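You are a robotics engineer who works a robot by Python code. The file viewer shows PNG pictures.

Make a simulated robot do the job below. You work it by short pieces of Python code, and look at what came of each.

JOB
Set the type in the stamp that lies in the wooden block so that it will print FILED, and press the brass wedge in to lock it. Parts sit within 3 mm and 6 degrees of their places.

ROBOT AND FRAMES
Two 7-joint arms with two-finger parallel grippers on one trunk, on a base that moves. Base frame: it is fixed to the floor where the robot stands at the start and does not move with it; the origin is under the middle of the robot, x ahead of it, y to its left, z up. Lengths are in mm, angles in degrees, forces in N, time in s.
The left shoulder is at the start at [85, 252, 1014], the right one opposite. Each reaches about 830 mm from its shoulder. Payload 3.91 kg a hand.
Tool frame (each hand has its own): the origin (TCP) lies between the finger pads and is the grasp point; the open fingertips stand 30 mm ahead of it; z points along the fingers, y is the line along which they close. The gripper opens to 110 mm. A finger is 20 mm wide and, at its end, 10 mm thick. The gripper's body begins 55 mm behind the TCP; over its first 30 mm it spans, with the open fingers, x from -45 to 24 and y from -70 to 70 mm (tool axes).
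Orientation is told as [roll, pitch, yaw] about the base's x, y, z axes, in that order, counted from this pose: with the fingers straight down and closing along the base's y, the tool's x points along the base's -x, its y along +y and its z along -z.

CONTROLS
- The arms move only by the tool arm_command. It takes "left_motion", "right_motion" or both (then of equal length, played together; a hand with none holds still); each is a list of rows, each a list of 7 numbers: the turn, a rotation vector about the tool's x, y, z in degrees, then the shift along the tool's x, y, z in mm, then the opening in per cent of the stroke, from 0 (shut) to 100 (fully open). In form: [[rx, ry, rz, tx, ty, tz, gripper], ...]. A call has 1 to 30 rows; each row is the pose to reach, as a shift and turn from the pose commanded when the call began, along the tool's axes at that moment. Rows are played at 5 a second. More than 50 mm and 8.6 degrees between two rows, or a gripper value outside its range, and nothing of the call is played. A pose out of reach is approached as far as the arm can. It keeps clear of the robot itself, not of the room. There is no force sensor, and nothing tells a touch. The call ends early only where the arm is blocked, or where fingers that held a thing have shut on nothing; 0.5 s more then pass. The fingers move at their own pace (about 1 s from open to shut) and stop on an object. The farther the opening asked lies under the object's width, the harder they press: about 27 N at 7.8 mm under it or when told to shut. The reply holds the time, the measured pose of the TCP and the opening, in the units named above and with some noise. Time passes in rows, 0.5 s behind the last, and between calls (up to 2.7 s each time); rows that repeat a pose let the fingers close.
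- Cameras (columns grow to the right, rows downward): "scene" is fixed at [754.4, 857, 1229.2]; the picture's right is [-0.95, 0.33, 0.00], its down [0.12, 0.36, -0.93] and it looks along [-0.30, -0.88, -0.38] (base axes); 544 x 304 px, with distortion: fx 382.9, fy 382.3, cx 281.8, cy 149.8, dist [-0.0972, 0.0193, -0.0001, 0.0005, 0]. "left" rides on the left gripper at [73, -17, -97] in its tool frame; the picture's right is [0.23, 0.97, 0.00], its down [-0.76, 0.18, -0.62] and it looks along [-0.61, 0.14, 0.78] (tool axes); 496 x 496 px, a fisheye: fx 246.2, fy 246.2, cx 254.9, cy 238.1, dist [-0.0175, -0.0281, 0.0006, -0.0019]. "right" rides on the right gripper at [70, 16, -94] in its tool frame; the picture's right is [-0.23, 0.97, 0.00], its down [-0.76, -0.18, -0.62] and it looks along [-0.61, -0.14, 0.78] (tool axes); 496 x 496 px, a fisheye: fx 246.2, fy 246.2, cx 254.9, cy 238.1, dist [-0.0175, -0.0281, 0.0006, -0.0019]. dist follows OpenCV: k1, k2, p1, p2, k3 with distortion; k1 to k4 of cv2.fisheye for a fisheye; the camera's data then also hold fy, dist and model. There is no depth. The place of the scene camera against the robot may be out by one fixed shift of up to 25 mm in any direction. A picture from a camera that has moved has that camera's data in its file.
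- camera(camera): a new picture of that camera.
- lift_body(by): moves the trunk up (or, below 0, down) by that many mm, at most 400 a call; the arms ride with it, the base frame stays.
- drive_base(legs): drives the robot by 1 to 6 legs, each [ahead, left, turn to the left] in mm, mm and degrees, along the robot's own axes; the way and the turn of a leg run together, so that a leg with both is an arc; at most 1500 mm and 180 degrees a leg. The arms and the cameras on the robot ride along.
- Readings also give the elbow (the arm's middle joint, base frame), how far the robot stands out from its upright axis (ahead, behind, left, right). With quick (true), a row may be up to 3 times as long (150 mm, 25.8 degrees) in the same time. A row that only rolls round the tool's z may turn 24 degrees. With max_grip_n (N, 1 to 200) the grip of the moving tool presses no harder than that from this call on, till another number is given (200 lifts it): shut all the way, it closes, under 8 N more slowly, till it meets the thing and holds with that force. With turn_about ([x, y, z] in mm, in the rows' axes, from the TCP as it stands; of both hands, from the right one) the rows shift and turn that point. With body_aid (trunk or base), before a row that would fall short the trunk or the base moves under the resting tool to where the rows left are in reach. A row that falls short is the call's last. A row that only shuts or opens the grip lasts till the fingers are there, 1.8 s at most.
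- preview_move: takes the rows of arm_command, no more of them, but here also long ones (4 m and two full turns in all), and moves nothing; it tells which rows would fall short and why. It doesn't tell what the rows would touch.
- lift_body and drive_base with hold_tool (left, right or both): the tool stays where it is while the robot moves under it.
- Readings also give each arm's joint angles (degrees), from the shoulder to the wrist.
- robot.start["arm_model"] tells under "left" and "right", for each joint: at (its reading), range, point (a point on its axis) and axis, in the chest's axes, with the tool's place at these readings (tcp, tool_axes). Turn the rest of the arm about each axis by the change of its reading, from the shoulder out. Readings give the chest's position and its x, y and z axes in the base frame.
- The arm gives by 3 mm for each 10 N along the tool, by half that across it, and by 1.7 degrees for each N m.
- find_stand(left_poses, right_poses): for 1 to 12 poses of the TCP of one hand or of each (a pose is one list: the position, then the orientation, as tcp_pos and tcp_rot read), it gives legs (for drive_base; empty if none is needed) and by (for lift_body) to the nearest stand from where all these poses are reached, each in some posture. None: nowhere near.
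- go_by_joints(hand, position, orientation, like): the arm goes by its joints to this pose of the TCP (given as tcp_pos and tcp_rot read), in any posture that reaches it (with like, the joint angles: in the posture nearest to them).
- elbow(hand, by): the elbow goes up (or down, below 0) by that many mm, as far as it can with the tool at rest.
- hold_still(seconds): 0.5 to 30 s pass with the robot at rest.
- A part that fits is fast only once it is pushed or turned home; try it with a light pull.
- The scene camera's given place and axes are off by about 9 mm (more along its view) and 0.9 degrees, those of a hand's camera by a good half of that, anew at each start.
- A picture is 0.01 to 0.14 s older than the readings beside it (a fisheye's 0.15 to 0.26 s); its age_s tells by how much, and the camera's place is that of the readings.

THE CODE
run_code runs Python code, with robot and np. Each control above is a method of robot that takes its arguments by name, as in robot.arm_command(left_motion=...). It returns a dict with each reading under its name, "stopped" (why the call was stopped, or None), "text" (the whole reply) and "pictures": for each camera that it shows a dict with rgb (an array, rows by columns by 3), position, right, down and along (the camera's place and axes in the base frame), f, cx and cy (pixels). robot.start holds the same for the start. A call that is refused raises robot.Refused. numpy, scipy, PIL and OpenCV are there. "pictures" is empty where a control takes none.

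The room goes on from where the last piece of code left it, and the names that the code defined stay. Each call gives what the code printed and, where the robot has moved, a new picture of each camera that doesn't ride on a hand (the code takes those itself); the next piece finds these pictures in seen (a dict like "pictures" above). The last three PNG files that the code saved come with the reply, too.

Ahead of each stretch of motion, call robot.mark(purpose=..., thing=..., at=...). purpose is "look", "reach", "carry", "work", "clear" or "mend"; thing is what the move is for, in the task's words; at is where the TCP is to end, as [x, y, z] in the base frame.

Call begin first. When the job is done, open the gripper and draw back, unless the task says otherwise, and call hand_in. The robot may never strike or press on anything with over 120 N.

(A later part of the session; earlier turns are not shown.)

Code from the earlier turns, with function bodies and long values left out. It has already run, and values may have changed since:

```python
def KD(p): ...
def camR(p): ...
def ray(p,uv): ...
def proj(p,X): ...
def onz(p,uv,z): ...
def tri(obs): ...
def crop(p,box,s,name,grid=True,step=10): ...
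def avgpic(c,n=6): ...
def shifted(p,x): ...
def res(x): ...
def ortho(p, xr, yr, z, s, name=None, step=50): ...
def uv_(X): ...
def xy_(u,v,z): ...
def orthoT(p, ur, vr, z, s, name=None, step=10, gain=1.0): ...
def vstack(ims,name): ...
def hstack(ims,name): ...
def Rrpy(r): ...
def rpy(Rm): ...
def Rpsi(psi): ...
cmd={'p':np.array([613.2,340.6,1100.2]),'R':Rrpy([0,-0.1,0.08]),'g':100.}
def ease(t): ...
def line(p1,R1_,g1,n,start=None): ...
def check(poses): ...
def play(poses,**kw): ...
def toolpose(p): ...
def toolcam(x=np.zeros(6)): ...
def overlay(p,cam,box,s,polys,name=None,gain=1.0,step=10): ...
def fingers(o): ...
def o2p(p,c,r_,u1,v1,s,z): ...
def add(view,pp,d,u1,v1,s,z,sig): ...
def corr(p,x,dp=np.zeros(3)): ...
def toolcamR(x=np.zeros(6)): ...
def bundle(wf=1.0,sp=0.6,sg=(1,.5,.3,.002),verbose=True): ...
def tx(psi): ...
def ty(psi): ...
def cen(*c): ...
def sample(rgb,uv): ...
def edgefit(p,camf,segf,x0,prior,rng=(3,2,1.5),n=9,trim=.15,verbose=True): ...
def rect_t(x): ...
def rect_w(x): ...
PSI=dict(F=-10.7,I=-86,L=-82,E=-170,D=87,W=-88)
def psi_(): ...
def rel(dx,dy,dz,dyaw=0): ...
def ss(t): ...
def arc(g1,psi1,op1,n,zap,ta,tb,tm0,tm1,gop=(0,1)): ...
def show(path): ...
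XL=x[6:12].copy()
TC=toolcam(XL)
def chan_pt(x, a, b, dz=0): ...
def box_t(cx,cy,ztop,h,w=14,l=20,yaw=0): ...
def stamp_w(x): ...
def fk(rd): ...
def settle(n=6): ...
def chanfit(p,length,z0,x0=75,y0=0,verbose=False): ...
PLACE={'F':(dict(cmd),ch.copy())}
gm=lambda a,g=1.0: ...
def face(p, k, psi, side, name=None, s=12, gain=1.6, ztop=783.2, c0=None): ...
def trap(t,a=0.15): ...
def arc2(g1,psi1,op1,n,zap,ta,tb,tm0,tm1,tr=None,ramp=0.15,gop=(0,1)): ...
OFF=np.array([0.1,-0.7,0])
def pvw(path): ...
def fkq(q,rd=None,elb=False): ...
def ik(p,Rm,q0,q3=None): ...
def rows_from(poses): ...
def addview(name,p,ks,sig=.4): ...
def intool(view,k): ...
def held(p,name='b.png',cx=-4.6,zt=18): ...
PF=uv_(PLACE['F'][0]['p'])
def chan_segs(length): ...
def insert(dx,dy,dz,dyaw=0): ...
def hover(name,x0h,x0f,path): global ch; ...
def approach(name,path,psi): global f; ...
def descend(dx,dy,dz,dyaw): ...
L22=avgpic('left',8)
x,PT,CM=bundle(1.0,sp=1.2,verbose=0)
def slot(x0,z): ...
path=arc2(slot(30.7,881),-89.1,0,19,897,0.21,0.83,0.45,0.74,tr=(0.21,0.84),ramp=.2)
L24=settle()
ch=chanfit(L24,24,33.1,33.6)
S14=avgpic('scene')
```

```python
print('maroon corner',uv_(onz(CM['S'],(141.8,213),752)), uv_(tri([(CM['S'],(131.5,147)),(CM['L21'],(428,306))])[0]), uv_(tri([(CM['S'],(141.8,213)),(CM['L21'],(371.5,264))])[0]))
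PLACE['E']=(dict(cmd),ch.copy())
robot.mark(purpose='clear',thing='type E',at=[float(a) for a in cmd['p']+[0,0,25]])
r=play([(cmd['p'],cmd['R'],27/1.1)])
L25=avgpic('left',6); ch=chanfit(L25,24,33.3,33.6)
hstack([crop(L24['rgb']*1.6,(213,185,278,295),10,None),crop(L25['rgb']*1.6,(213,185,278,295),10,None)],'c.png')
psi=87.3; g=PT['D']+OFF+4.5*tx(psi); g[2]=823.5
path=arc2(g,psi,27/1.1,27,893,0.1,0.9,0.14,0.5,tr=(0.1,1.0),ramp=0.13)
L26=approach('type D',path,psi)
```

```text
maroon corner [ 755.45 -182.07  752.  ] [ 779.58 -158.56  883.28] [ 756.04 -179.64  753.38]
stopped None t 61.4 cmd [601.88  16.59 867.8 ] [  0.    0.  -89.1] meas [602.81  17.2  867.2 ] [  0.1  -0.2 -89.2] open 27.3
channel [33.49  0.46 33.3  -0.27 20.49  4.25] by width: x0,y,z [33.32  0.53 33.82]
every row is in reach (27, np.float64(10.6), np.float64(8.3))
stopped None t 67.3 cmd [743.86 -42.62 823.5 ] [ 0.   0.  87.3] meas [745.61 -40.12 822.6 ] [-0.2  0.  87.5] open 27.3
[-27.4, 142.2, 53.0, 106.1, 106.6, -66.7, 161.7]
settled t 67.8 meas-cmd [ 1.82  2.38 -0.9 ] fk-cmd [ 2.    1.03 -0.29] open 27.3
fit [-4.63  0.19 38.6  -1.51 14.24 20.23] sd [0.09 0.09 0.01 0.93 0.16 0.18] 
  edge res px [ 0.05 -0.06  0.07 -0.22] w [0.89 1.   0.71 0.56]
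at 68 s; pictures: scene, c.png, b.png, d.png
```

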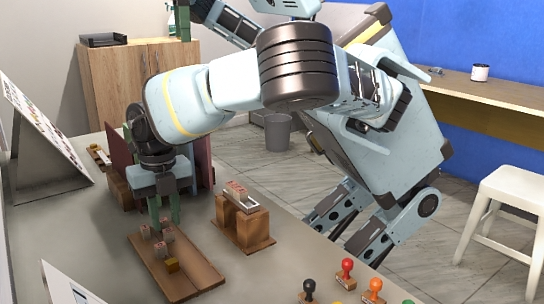

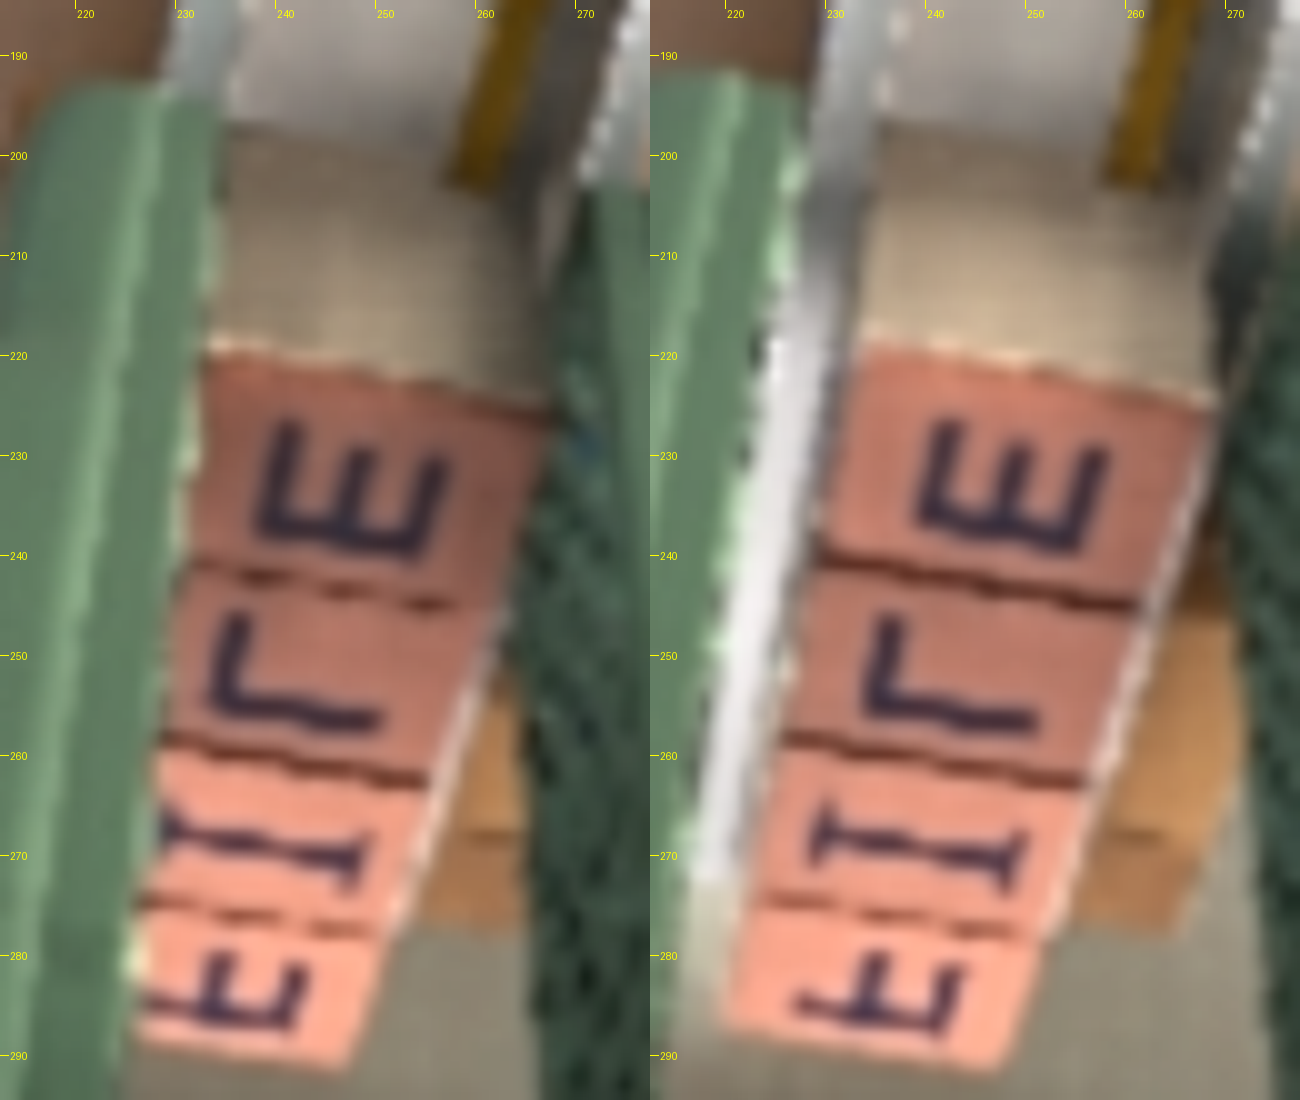

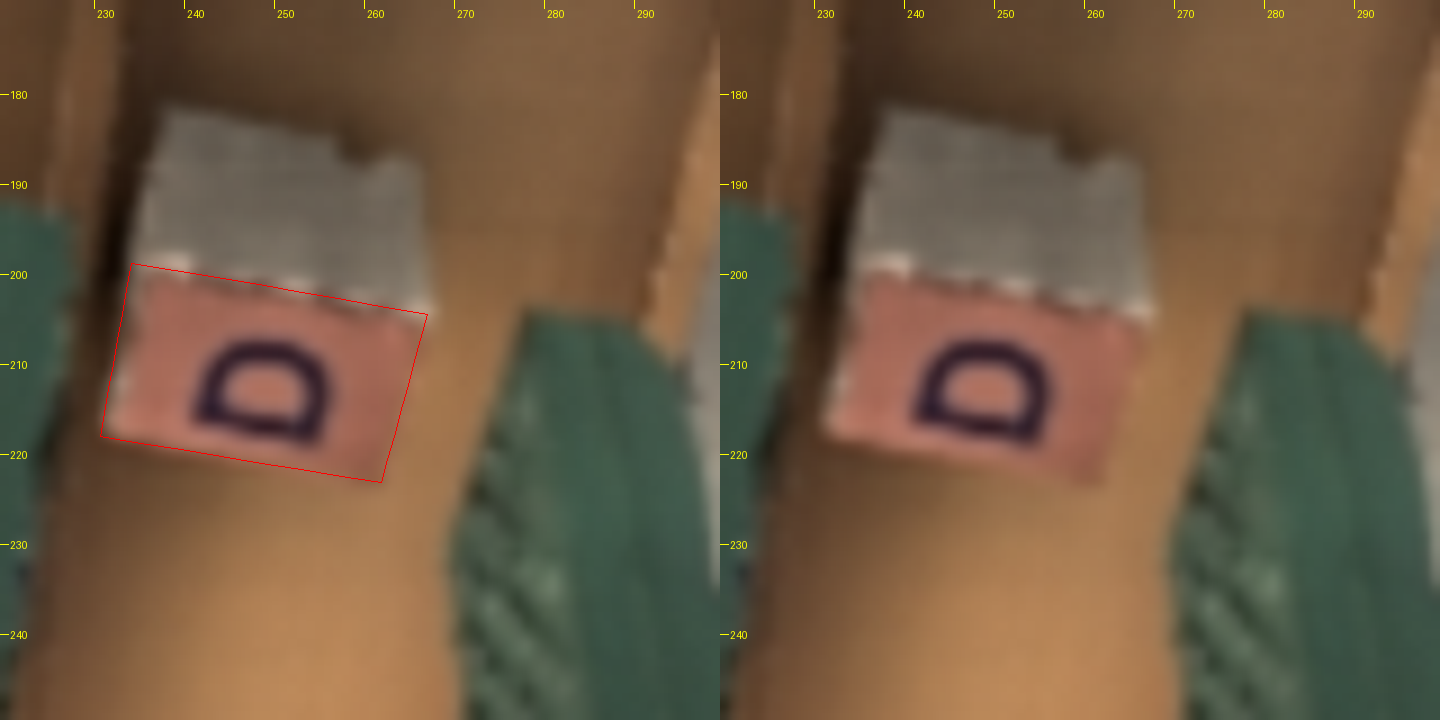

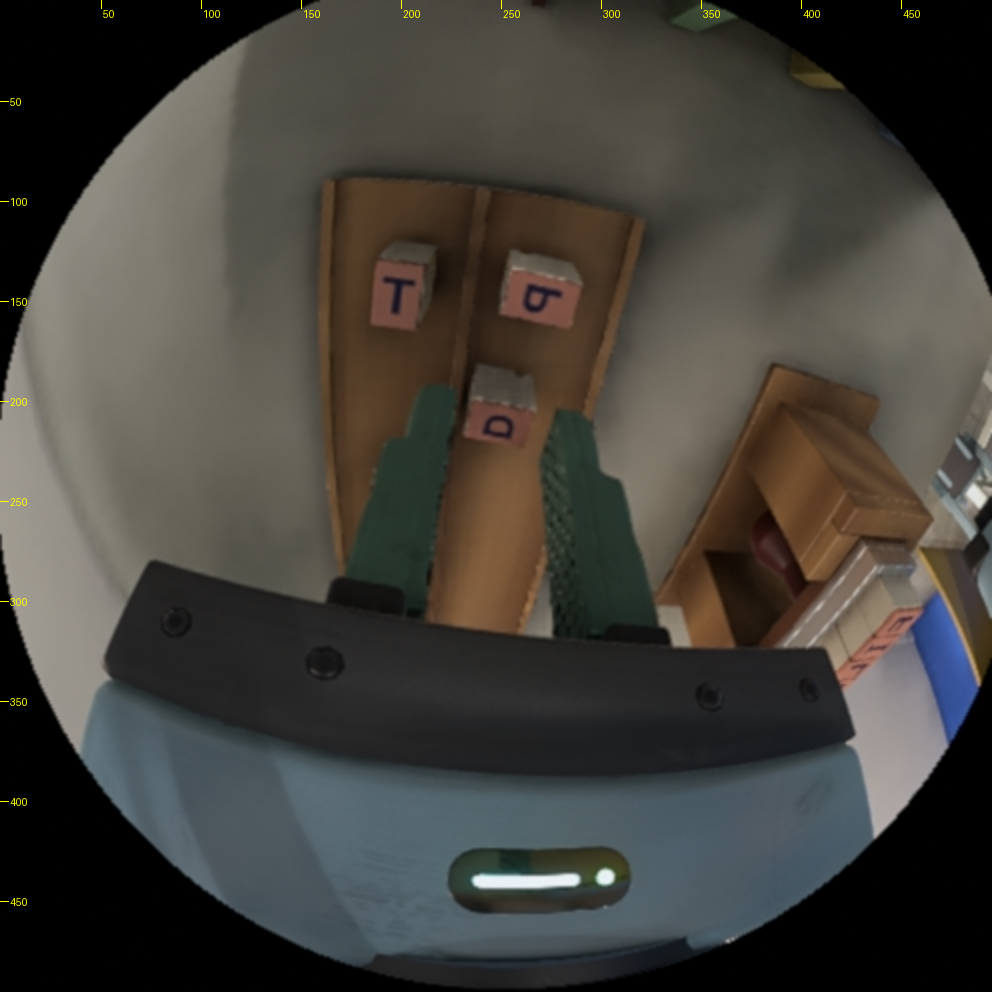

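```python
PSI.update(P=-93,T=-179)
addview('L26',L26,'DPT'); x,PT,CM=bundle(1.0,sp=1.2,verbose=0); d=intool('L26','D'); print(d)
zt=float(np.clip(d[2],38,40)); f=edgefit(L26,TC,rect_t,[-4.8,0,zt,0,14.4,19.4],[3,3,.01,5,.2,.2])
p1,R1_=rel(f[0]+4.6,0.4,zt-18,-0.8)
r=play(line(p1,R1_,cmd['g'],4)+[(p1,R1_,0)])
L27=avgpic('left',8); held(L27)
addview('L27',L27,'PT'); x,PT,CM=bundle(1.0,sp=1.2,verbose=0); print(intool('L27','D'))
```

```text
D [744.64 -37.41 784.96  90.15  12.23  19.82] [0.67 0.01]
P [740.53 -80.79 783.79 -89.4   13.58  21.01] [-0.13 -0.45]
T [ 779.4   -72.17  784.25 -180.64   13.48   19.39] [0.44 2.79]
[-3.02  0.04 37.79]
fit [-4.25  0.1  38.   -1.52 14.19 20.13] sd [0.09 0.09 0.01 0.94 0.16 0.18] 
  edge res px [ 0.05 -0.07  0.09 -0.23] w [0.89 1.   0.71 0.56]
stopped None t 70.1 cmd [743.44 -42.95 803.5 ] [ 0.   0.  88.1] meas [745.54 -41.76 803.  ] [-0.2  0.  88. ] open 19.2
P [740.71 -79.19 783.75 -90.57  13.8   20.86] [0.23 1.64]
T [ 778.79  -74.49  786.   -180.72   13.65   18.9 ] [ 0.12 -1.18]
[-6.22 -0.14 18.42]
at 70 s; pictures: scene, b.png, a.png
```

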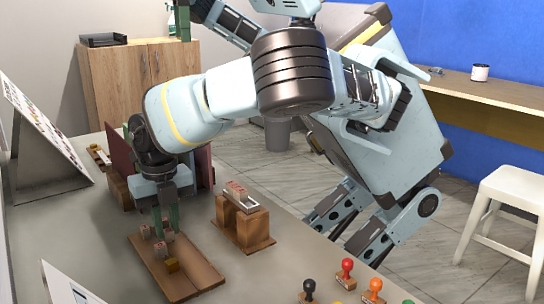

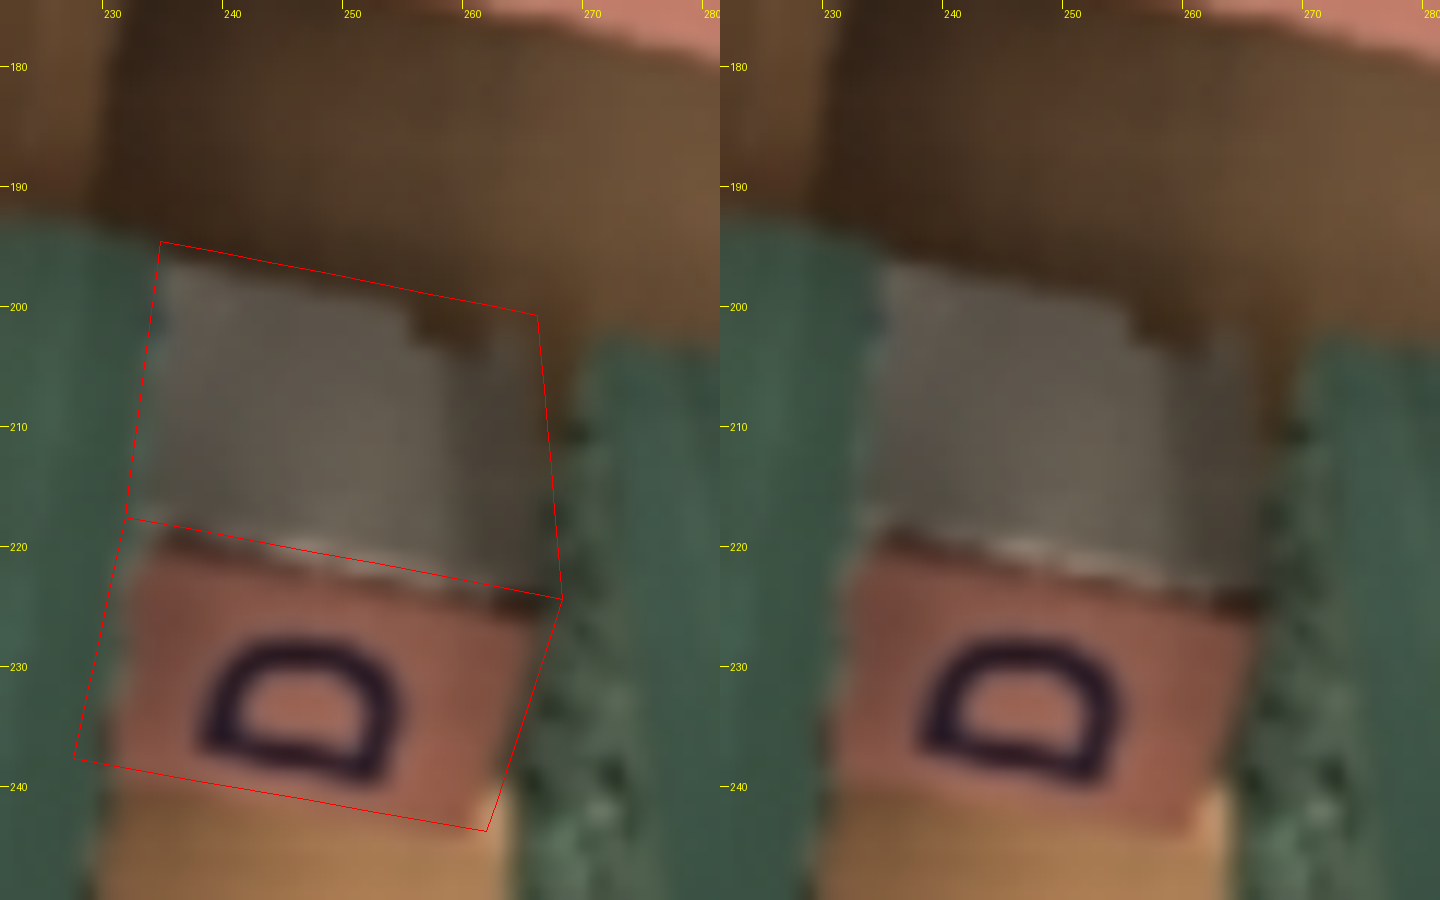

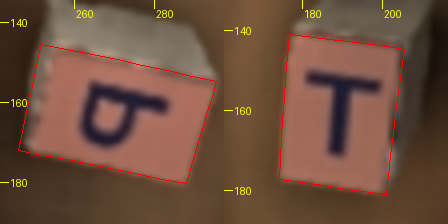

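```python
def slot(x0,z): g=PF+(76.3-x0)*tx(-88.3)+[-0.8,0,0]; g[2]=z; return g
path=arc2(slot(16.2,881.5),-89.0,0,30,903,0.11,0.87,0.4,0.8,tr=(0.11,0.91),ramp=0.12); show(path)
L28=hover('type D',16.3,19.1,path)
```

```text
[743.44 -42.95 807.04] 88.1 0.0
[743.44 -42.95 813.17] 88.1 0.0
[743.44 -42.95 821.38] 88.1 0.0
[742.06 -42.2  831.14] 87.4 0.0
[739.12 -40.61 841.94] 83.9 0.0
[735.14 -38.45 853.25] 77.5 0.0
[730.22 -35.79 864.56] 69.1 0.0
[724.47 -32.69 875.36] 60.8 0.0
[718.   -29.19 885.12] 52.4 0.0
[710.93 -25.36 893.33] 44.0 0.0
[703.34 -21.26 899.46] 35.6 0.0
[695.36 -16.95 903.  ] 27.2 0.0
[687.09 -12.47 903.  ] 18.8 0.0
[678.63  -7.9  903.  ] 10.5 0.0
[670.1   -3.29 903.  ] 2.1 0.0
[661.6    1.31 903.  ] -6.3 0.0
[653.24   5.83 903.  ] -14.7 0.0
[645.13  10.21 903.  ] -23.1 0.0
[637.38  14.41 903.  ] -31.5 0.0
[630.08  18.35 903.  ] -39.9 0.0
[623.36  21.99 903.  ] -48.2 0.0
[617.31  25.26 903.  ] -56.6 0.0
[612.05  28.1  903.  ] -65.0 0.0
[607.68  30.47 903.  ] -73.4 0.0
[604.31  32.29 900.91] -81.3 0.0
[602.04  33.51 897.03] -86.5 0.0
[601.88  33.6  892.25] -88.9 0.0
[601.88  33.6  887.47] -89.0 0.0
[601.88  33.6  883.59] -89.0 0.0
[601.88  33.6  881.5 ] -89.0 0
(30, np.float64(12.6), np.float64(8.4))
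every row is in reach (30, np.float64(12.6), np.float64(8.4))
stopped None t 76.4 cmd [601.88  33.6  881.5 ] [  0.   0. -89.] meas [602.94  33.85 880.5 ] [ -0.1   0.1 -88.8] open 19.2
[-24.9, 118.5, 69.7, 139.3, 104.1, -83.9, 2.2]
settled t 76.9 meas-cmd [ 1.16  0.22 -0.8 ] fk-cmd [ 1.65  0.38 -0.17] open 19.2
channel [16.5   0.27 46.5   0.13 20.2   4.37] by width: x0,y,z [16.17  0.36 47.27]
at 77 s; pictures: scene, b.png, c.png, a.png
```

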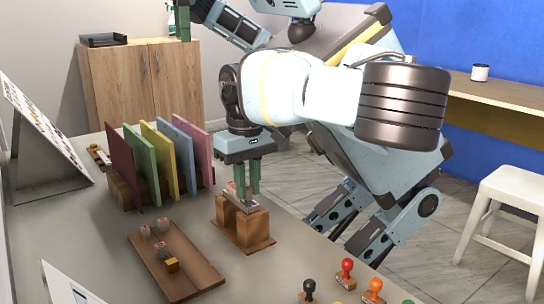

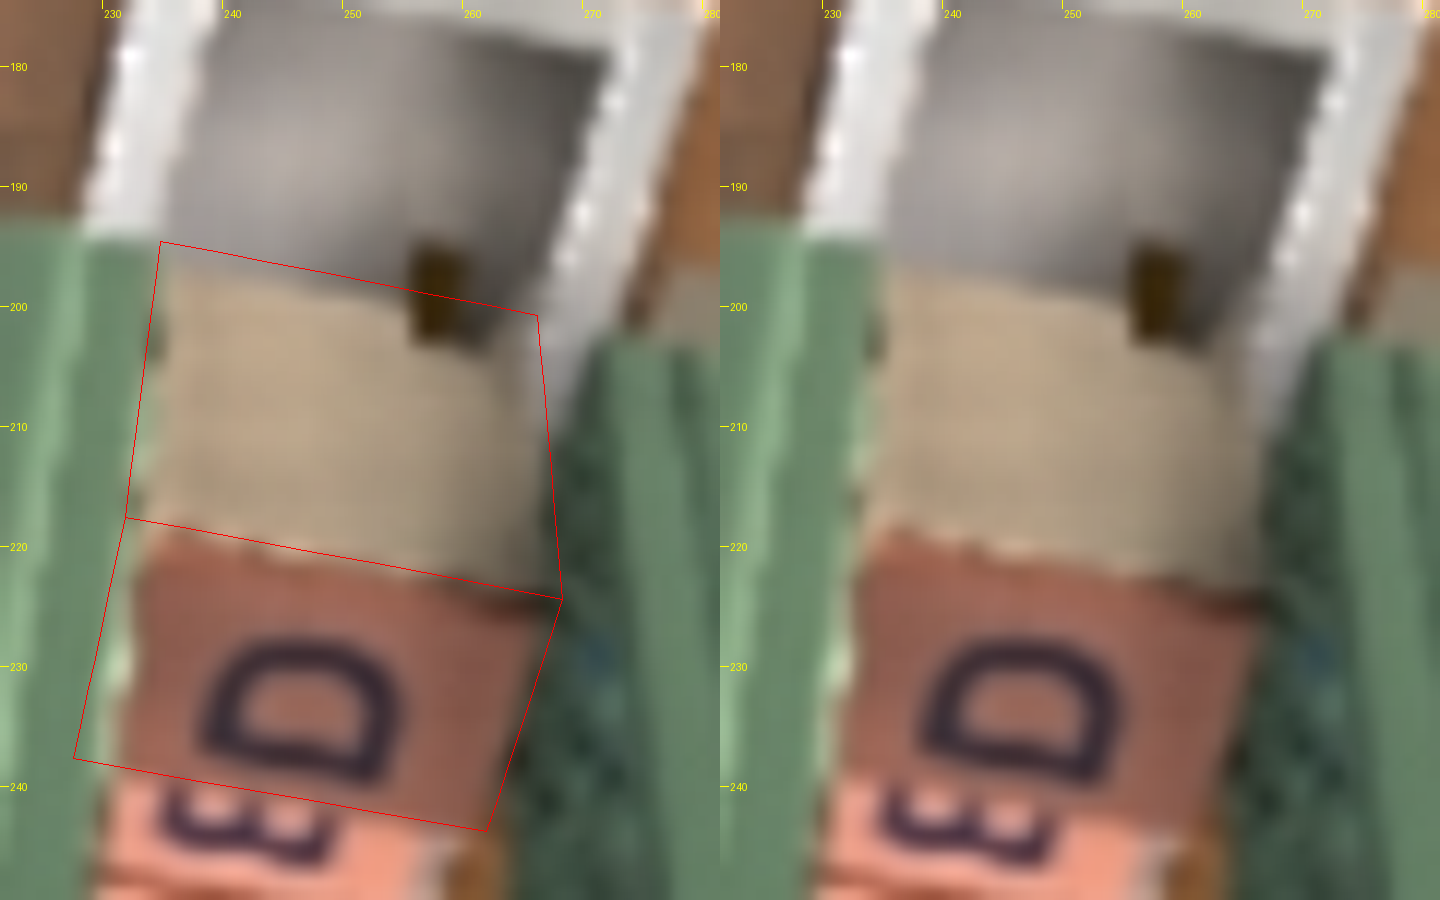

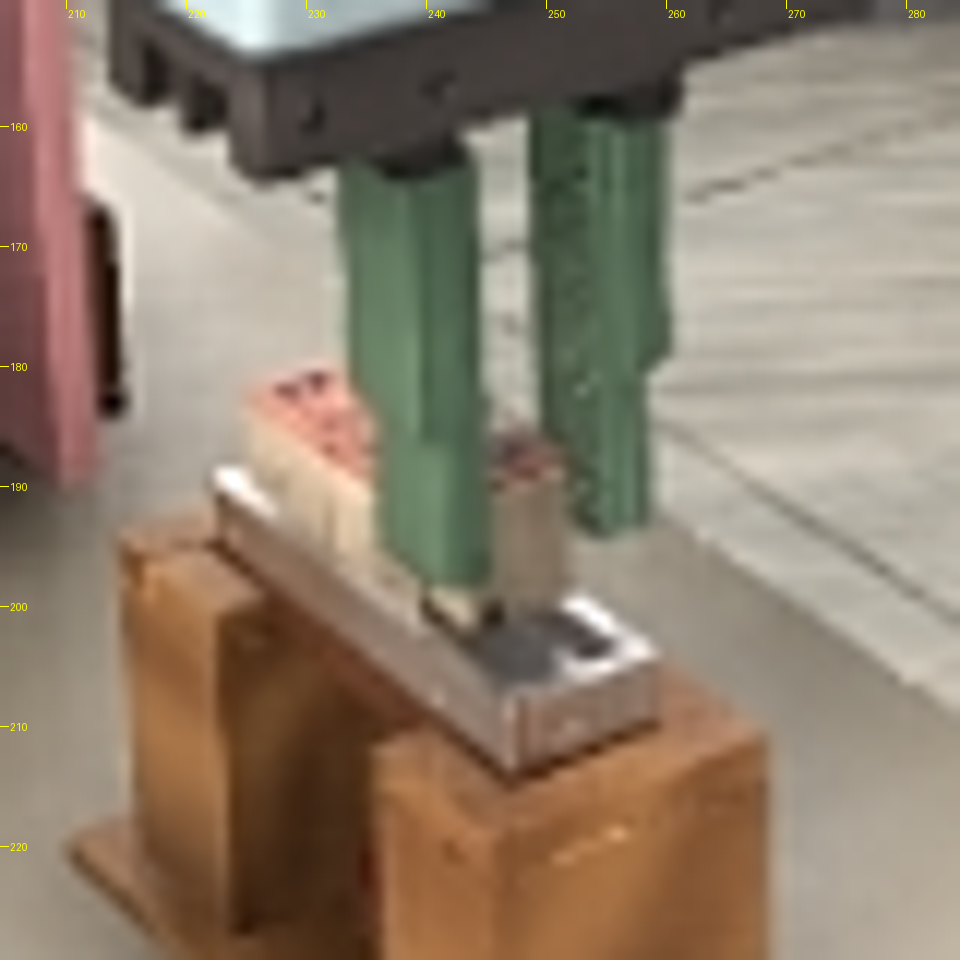

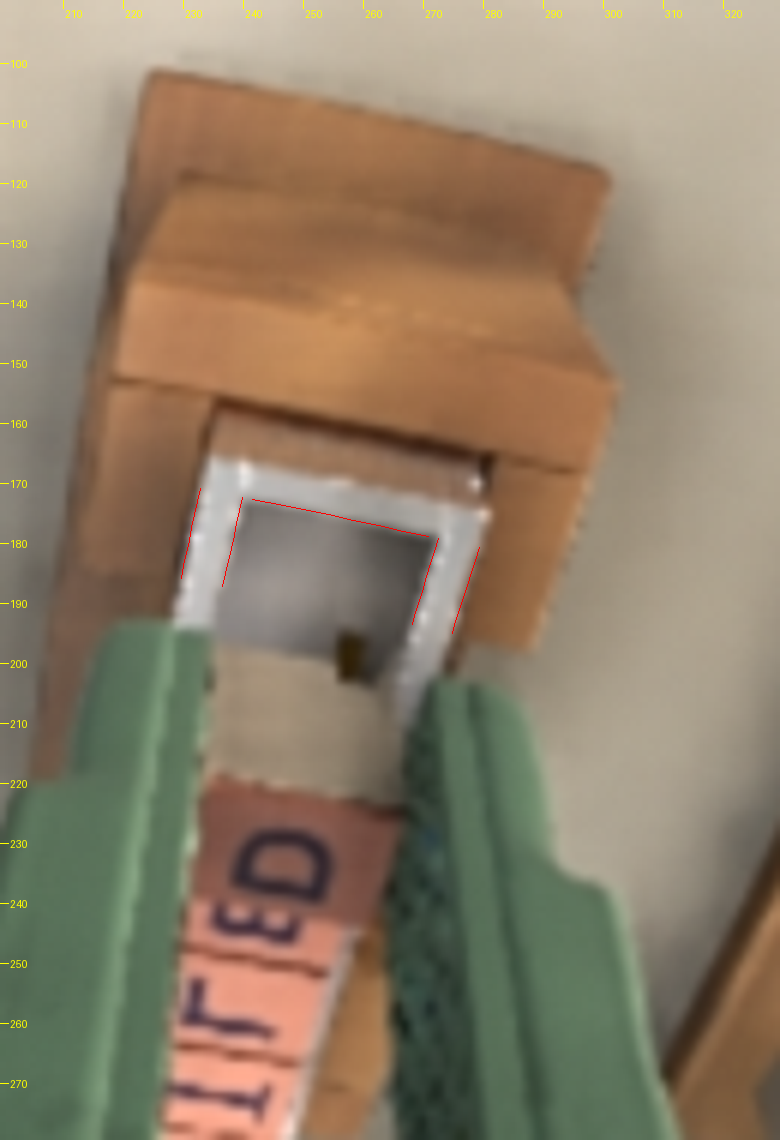

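```python
r=insert(-3.0,0.35,12.5,0)
L29=settle(); ch=chanfit(L29,10,34.1,19.3); held(L29)
S14=avgpic('scene'); crop(S14['rgb']*1.2,(205,150,285,230),12,'c.png')
overlay(L29,TC,(200,130,320,320),6,chan_segs(10)(ch),'a.png',gain=1.4)
```

```text
stopped None t 78.5 cmd [602.28  30.61 869.  ] [  0.   0. -89.] meas [602.46  31.17 870.3 ] [  0.    0.1 -88.8] open 19.2
settled t 79.0 meas-cmd [0.28 0.54 1.3 ] fk-cmd [1.21 0.46 0.28] open 19.2
channel [19.66  0.19 34.1  -0.08 19.96  4.42] by width: x0,y,z [19.08  0.35 35.41]
at 79 s; pictures: scene, b.png, c.png, a.png
```

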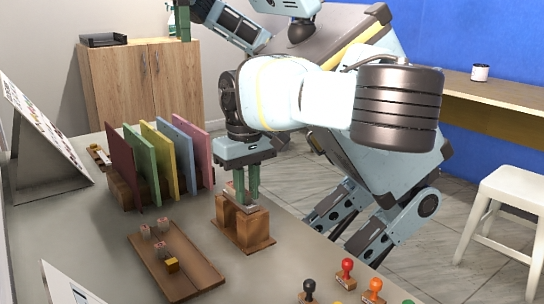

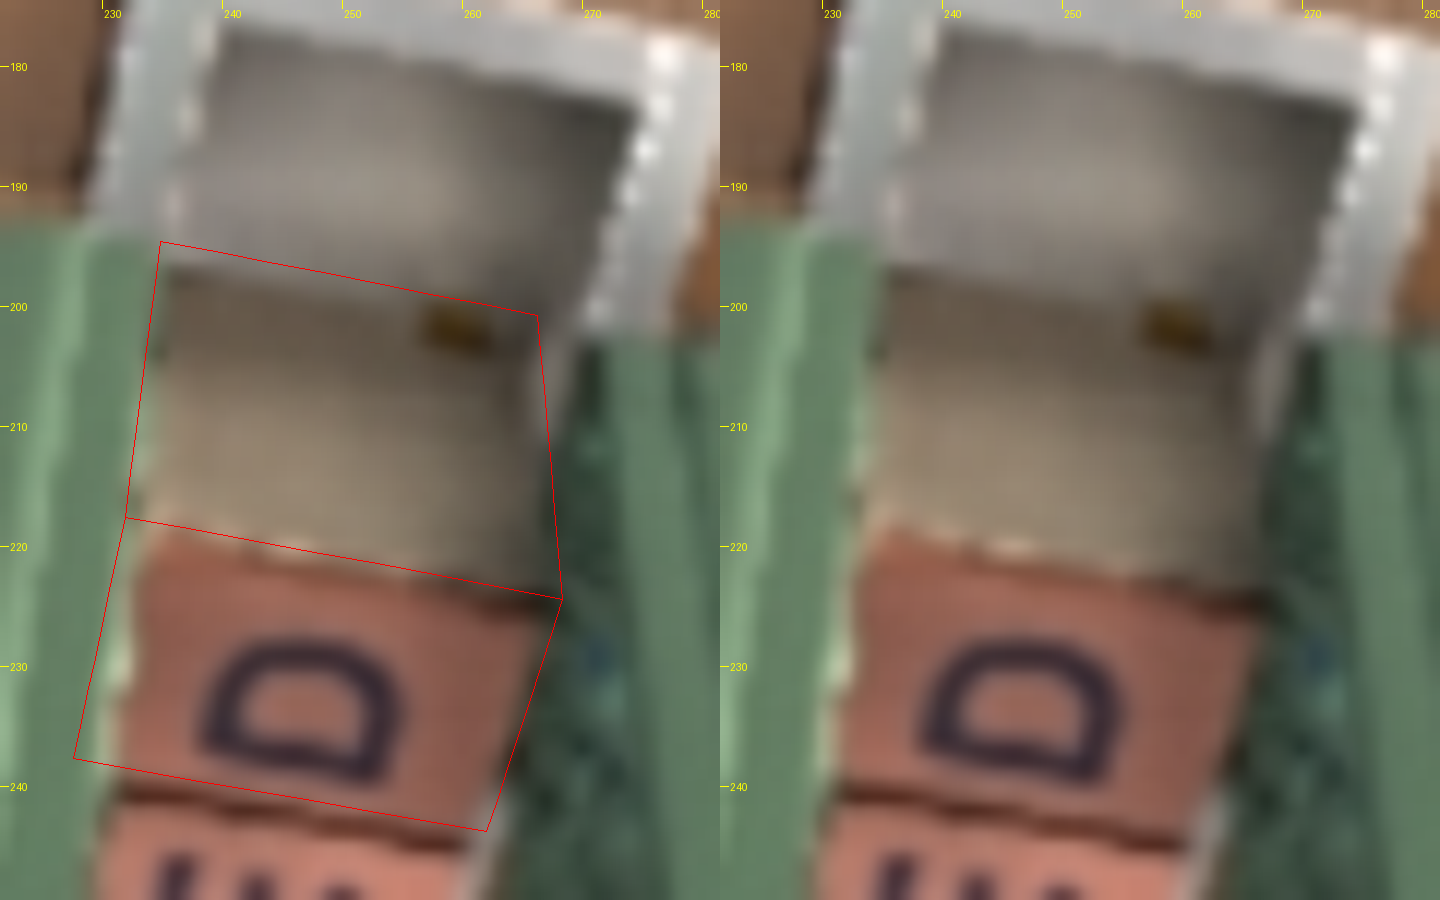

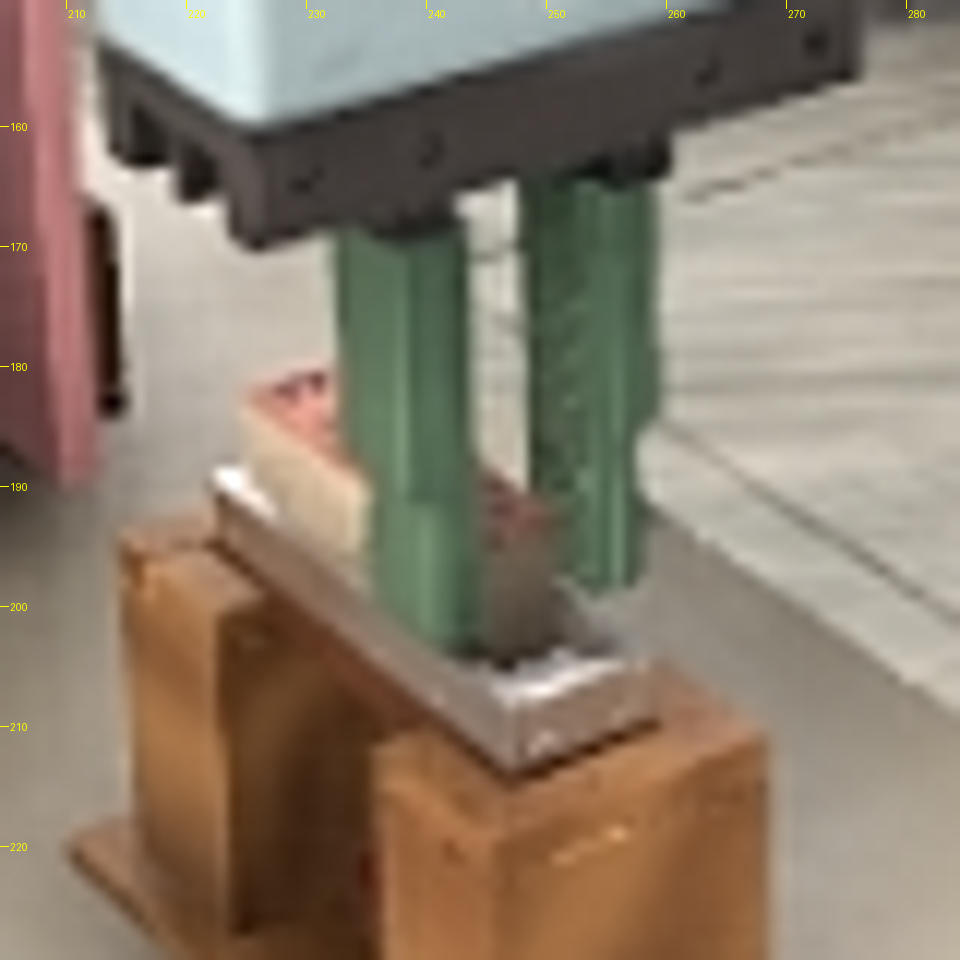

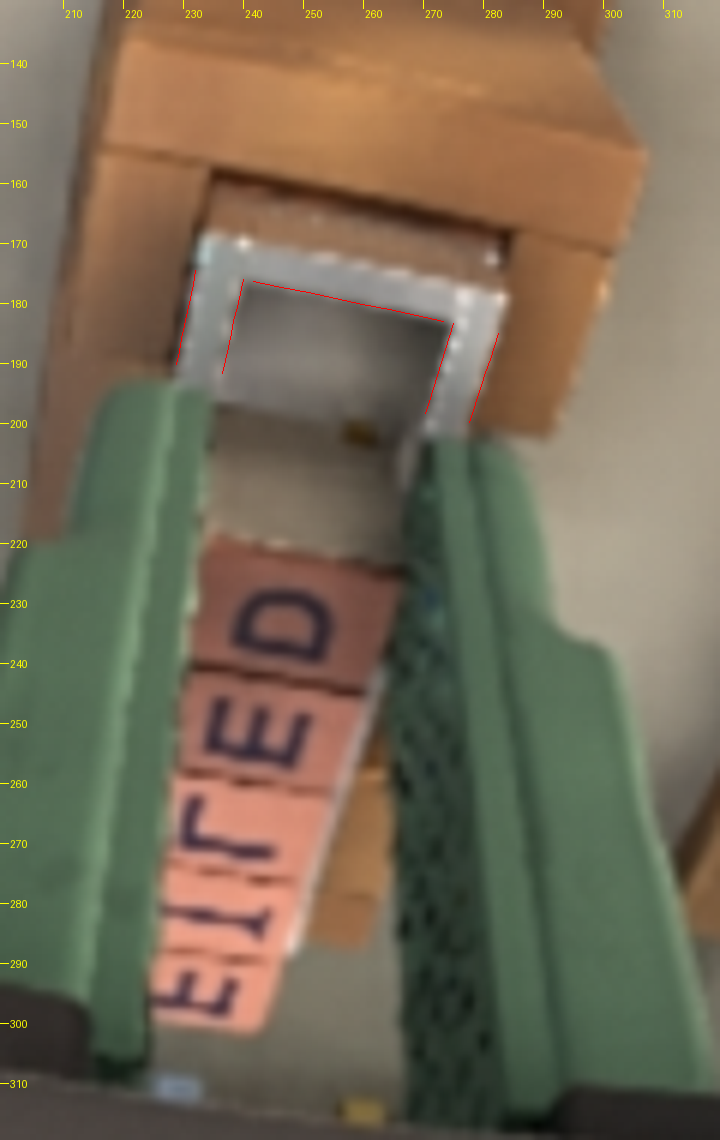

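```python
PLACE['D']=(dict(cmd),ch.copy())
robot.mark(purpose='clear',thing='type D',at=[float(a) for a in cmd['p']+[0,0,25]])
r=play([(cmd['p'],cmd['R'],28/1.1)])
L30=avgpic('left',6); ch=chanfit(L30,10,34.5,19.3)
hstack([crop(L29['rgb']*1.6,(213,165,288,305),8,None),crop(L30['rgb']*1.6,(213,165,288,305),8,None)],'c.png')
print(PT['W'])
def box_w(c,psi,w,l,h):
    a=rect_w([c[0],c[1],c[2],psi,w,l]); b=rect_w([c[0],c[1],c[2]-h,psi,w,l]); return a+b+[[s[0],t[0]] for s,t in zip(a,b)]
Sw=dict(CM['S']); Sw['rgb']=avgpic('scene',8)['rgb']
ims=[];ims2=[]
for c in (CM['L22'],CM['L17'],CM['L11'],corr(L30,XL),Sw):
    uv=proj(c,xy_(*(PT['W']-[0,0,10])))[0]; a,b=int(uv[0]),int(uv[1]); h,sc=(15,16) if c is Sw else (30,8)
    ims.append(overlay(c,c,(a-h,b-h,a+h,b+h),sc,box_w(PT['W'],-87.4,16,20,21.5),gain=1.7,step=20)); ims2.append(overlay(c,c,(a-h,b-h,a+h,b+h),sc,[],gain=2.0,step=20))
vstack([hstack(ims[:3],None),hstack(ims2[:3],None)],'a.png'); vstack([hstack(ims[3:],None),hstack(ims2[3:],None)],'b.png')
```

```text
stopped None t 79.5 cmd [602.28  30.61 869.  ] [  0.   0. -89.] meas [602.81  31.28 869.4 ] [ -0.1   0.1 -88.8] open 28.1
channel [19.19  0.44 34.5  -0.32 20.28  4.49] by width: x0,y,z [19.52  0.35 33.77]
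[772.51  51.26 779.66]
at 80 s; pictures: scene, c.png, a.png, b.png
```

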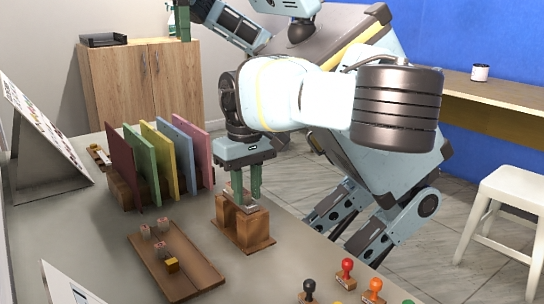

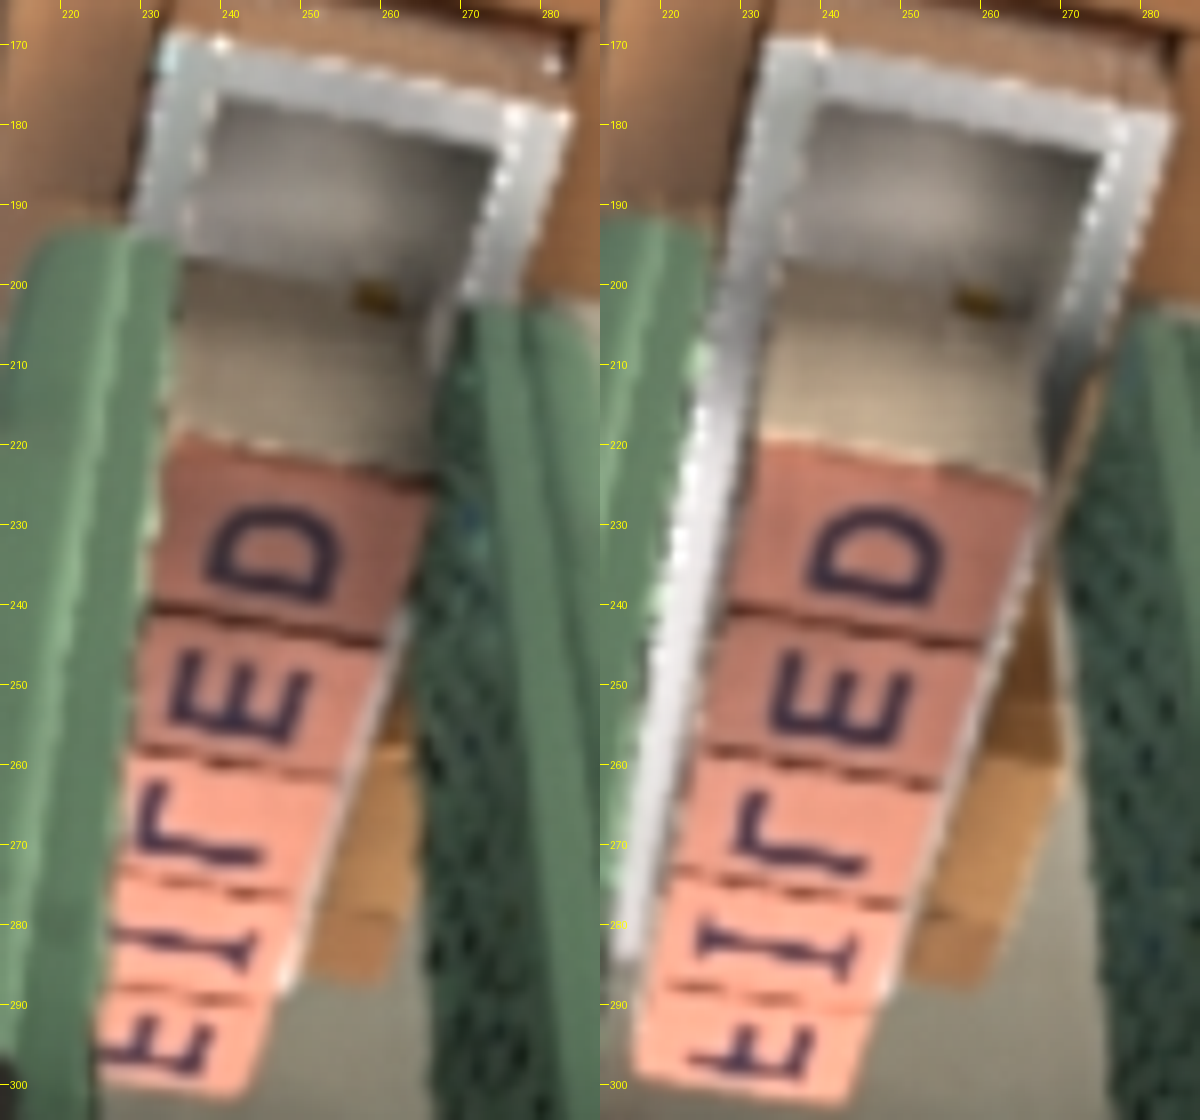

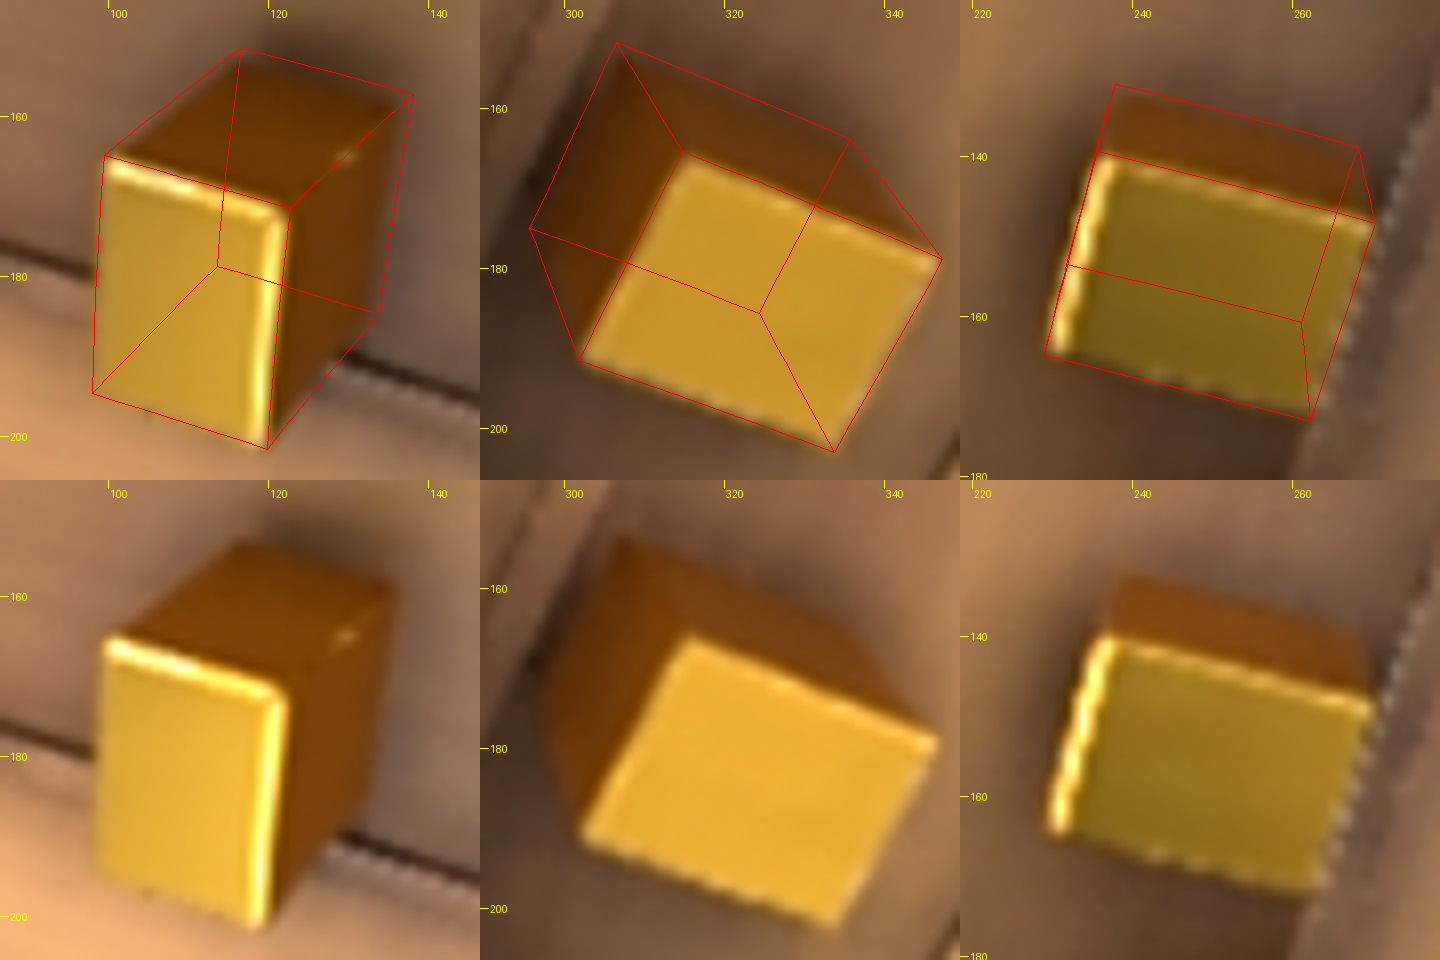

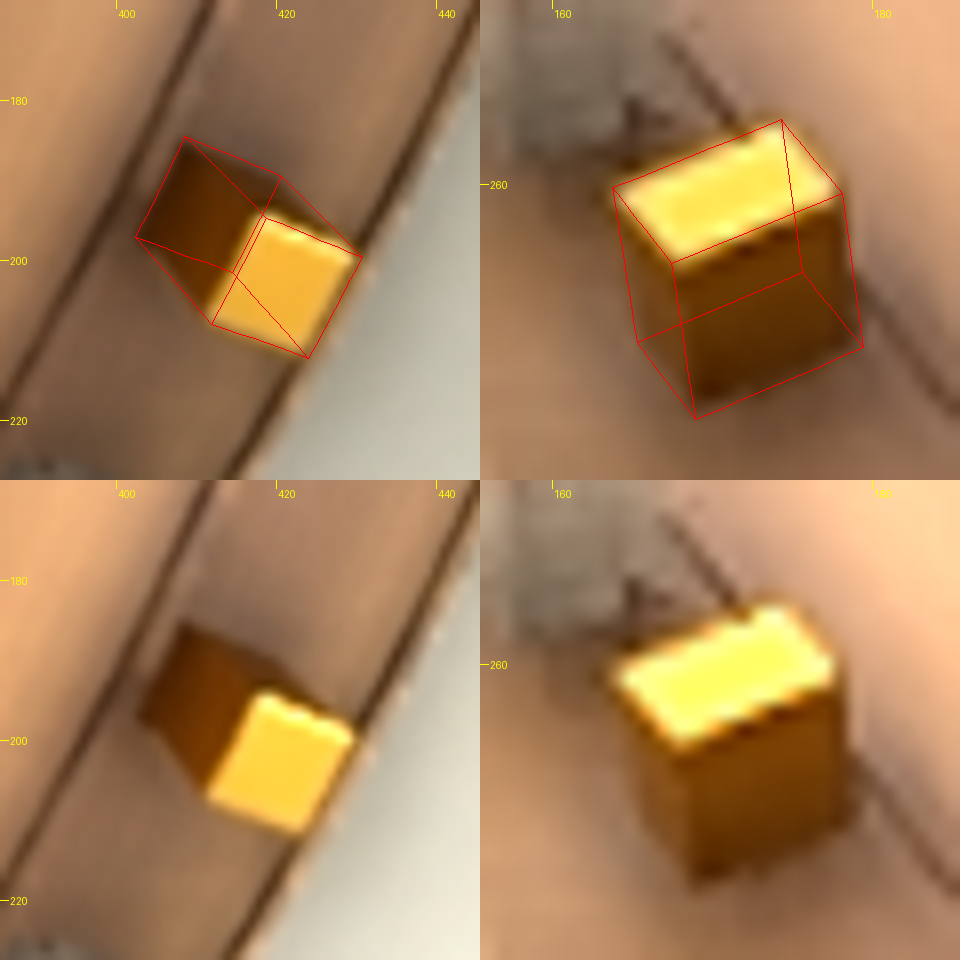

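```python
psi=-87.4; g=PT['W']+OFF+3.2*tx(psi)+[0.5,0,0]; g[2]=819
path=arc2(g,psi,28/1.1,14,893,0.17,0.85,0.27,0.45)
pv=pvw(path); print(pv,check(path))
if 'every row' in pv:
    robot.mark(purpose='reach',thing='brass wedge',at=[float(a) for a in xy_(g[0],g[1],801.5)])
    r=play(path); cmd['psi']=psi
    L31=settle()
    f=edgefit(L31,TC,rect_t,[-3.2,0,39.5,0,16,20],[3,3,.01,5,1,1])
    hstack([overlay(L31,TC,(220,165,300,245),9,box_t(f[0],f[1],f[2],21,f[4],f[5],f[3]),gain=1.5),crop(L31['rgb']*1.5,(220,165,300,245),9,None)],'b.png')
    addview('L31',L31,'WO'); x,PT,CM=bundle(1.0,sp=1.2,verbose=0); print(intool('L31','W'),intool('L31','O'))
    crop(L31,(0,0,496,496),2,'d.png',step=50)
```

```text
every row is in reach (14, np.float64(26.0), np.float64(0.2))
stopped None t 82.7 cmd [772.97  53.76 819.  ] [  0.    0.  -87.4] meas [773.59  56.1  818.6 ] [  0.3   0.1 -87.4] open 28.1
settled t 83.2 meas-cmd [ 0.53  2.37 -0.3 ] fk-cmd [ 0.72  1.34 -0.25] open 28.1
fit [-3.94  0.03 39.5  -0.3  16.07 20.33] sd [0.08 0.07 0.01 0.75 0.16 0.15] 
  edge res px [-0.01  0.04  0.   -0.03] w [1. 1. 1. 1.]
W [771.05  52.22 779.66 -87.31  15.94  19.86] [-1.46  0.96]
O [772.4    1.69 784.76 -85.34  13.49  19.69] [-1.8   1.04]
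[-3.06 -0.24 38.05] [-53.7   -0.97  32.7 ]
at 83 s; pictures: scene, b.png, a.png, d.png
```

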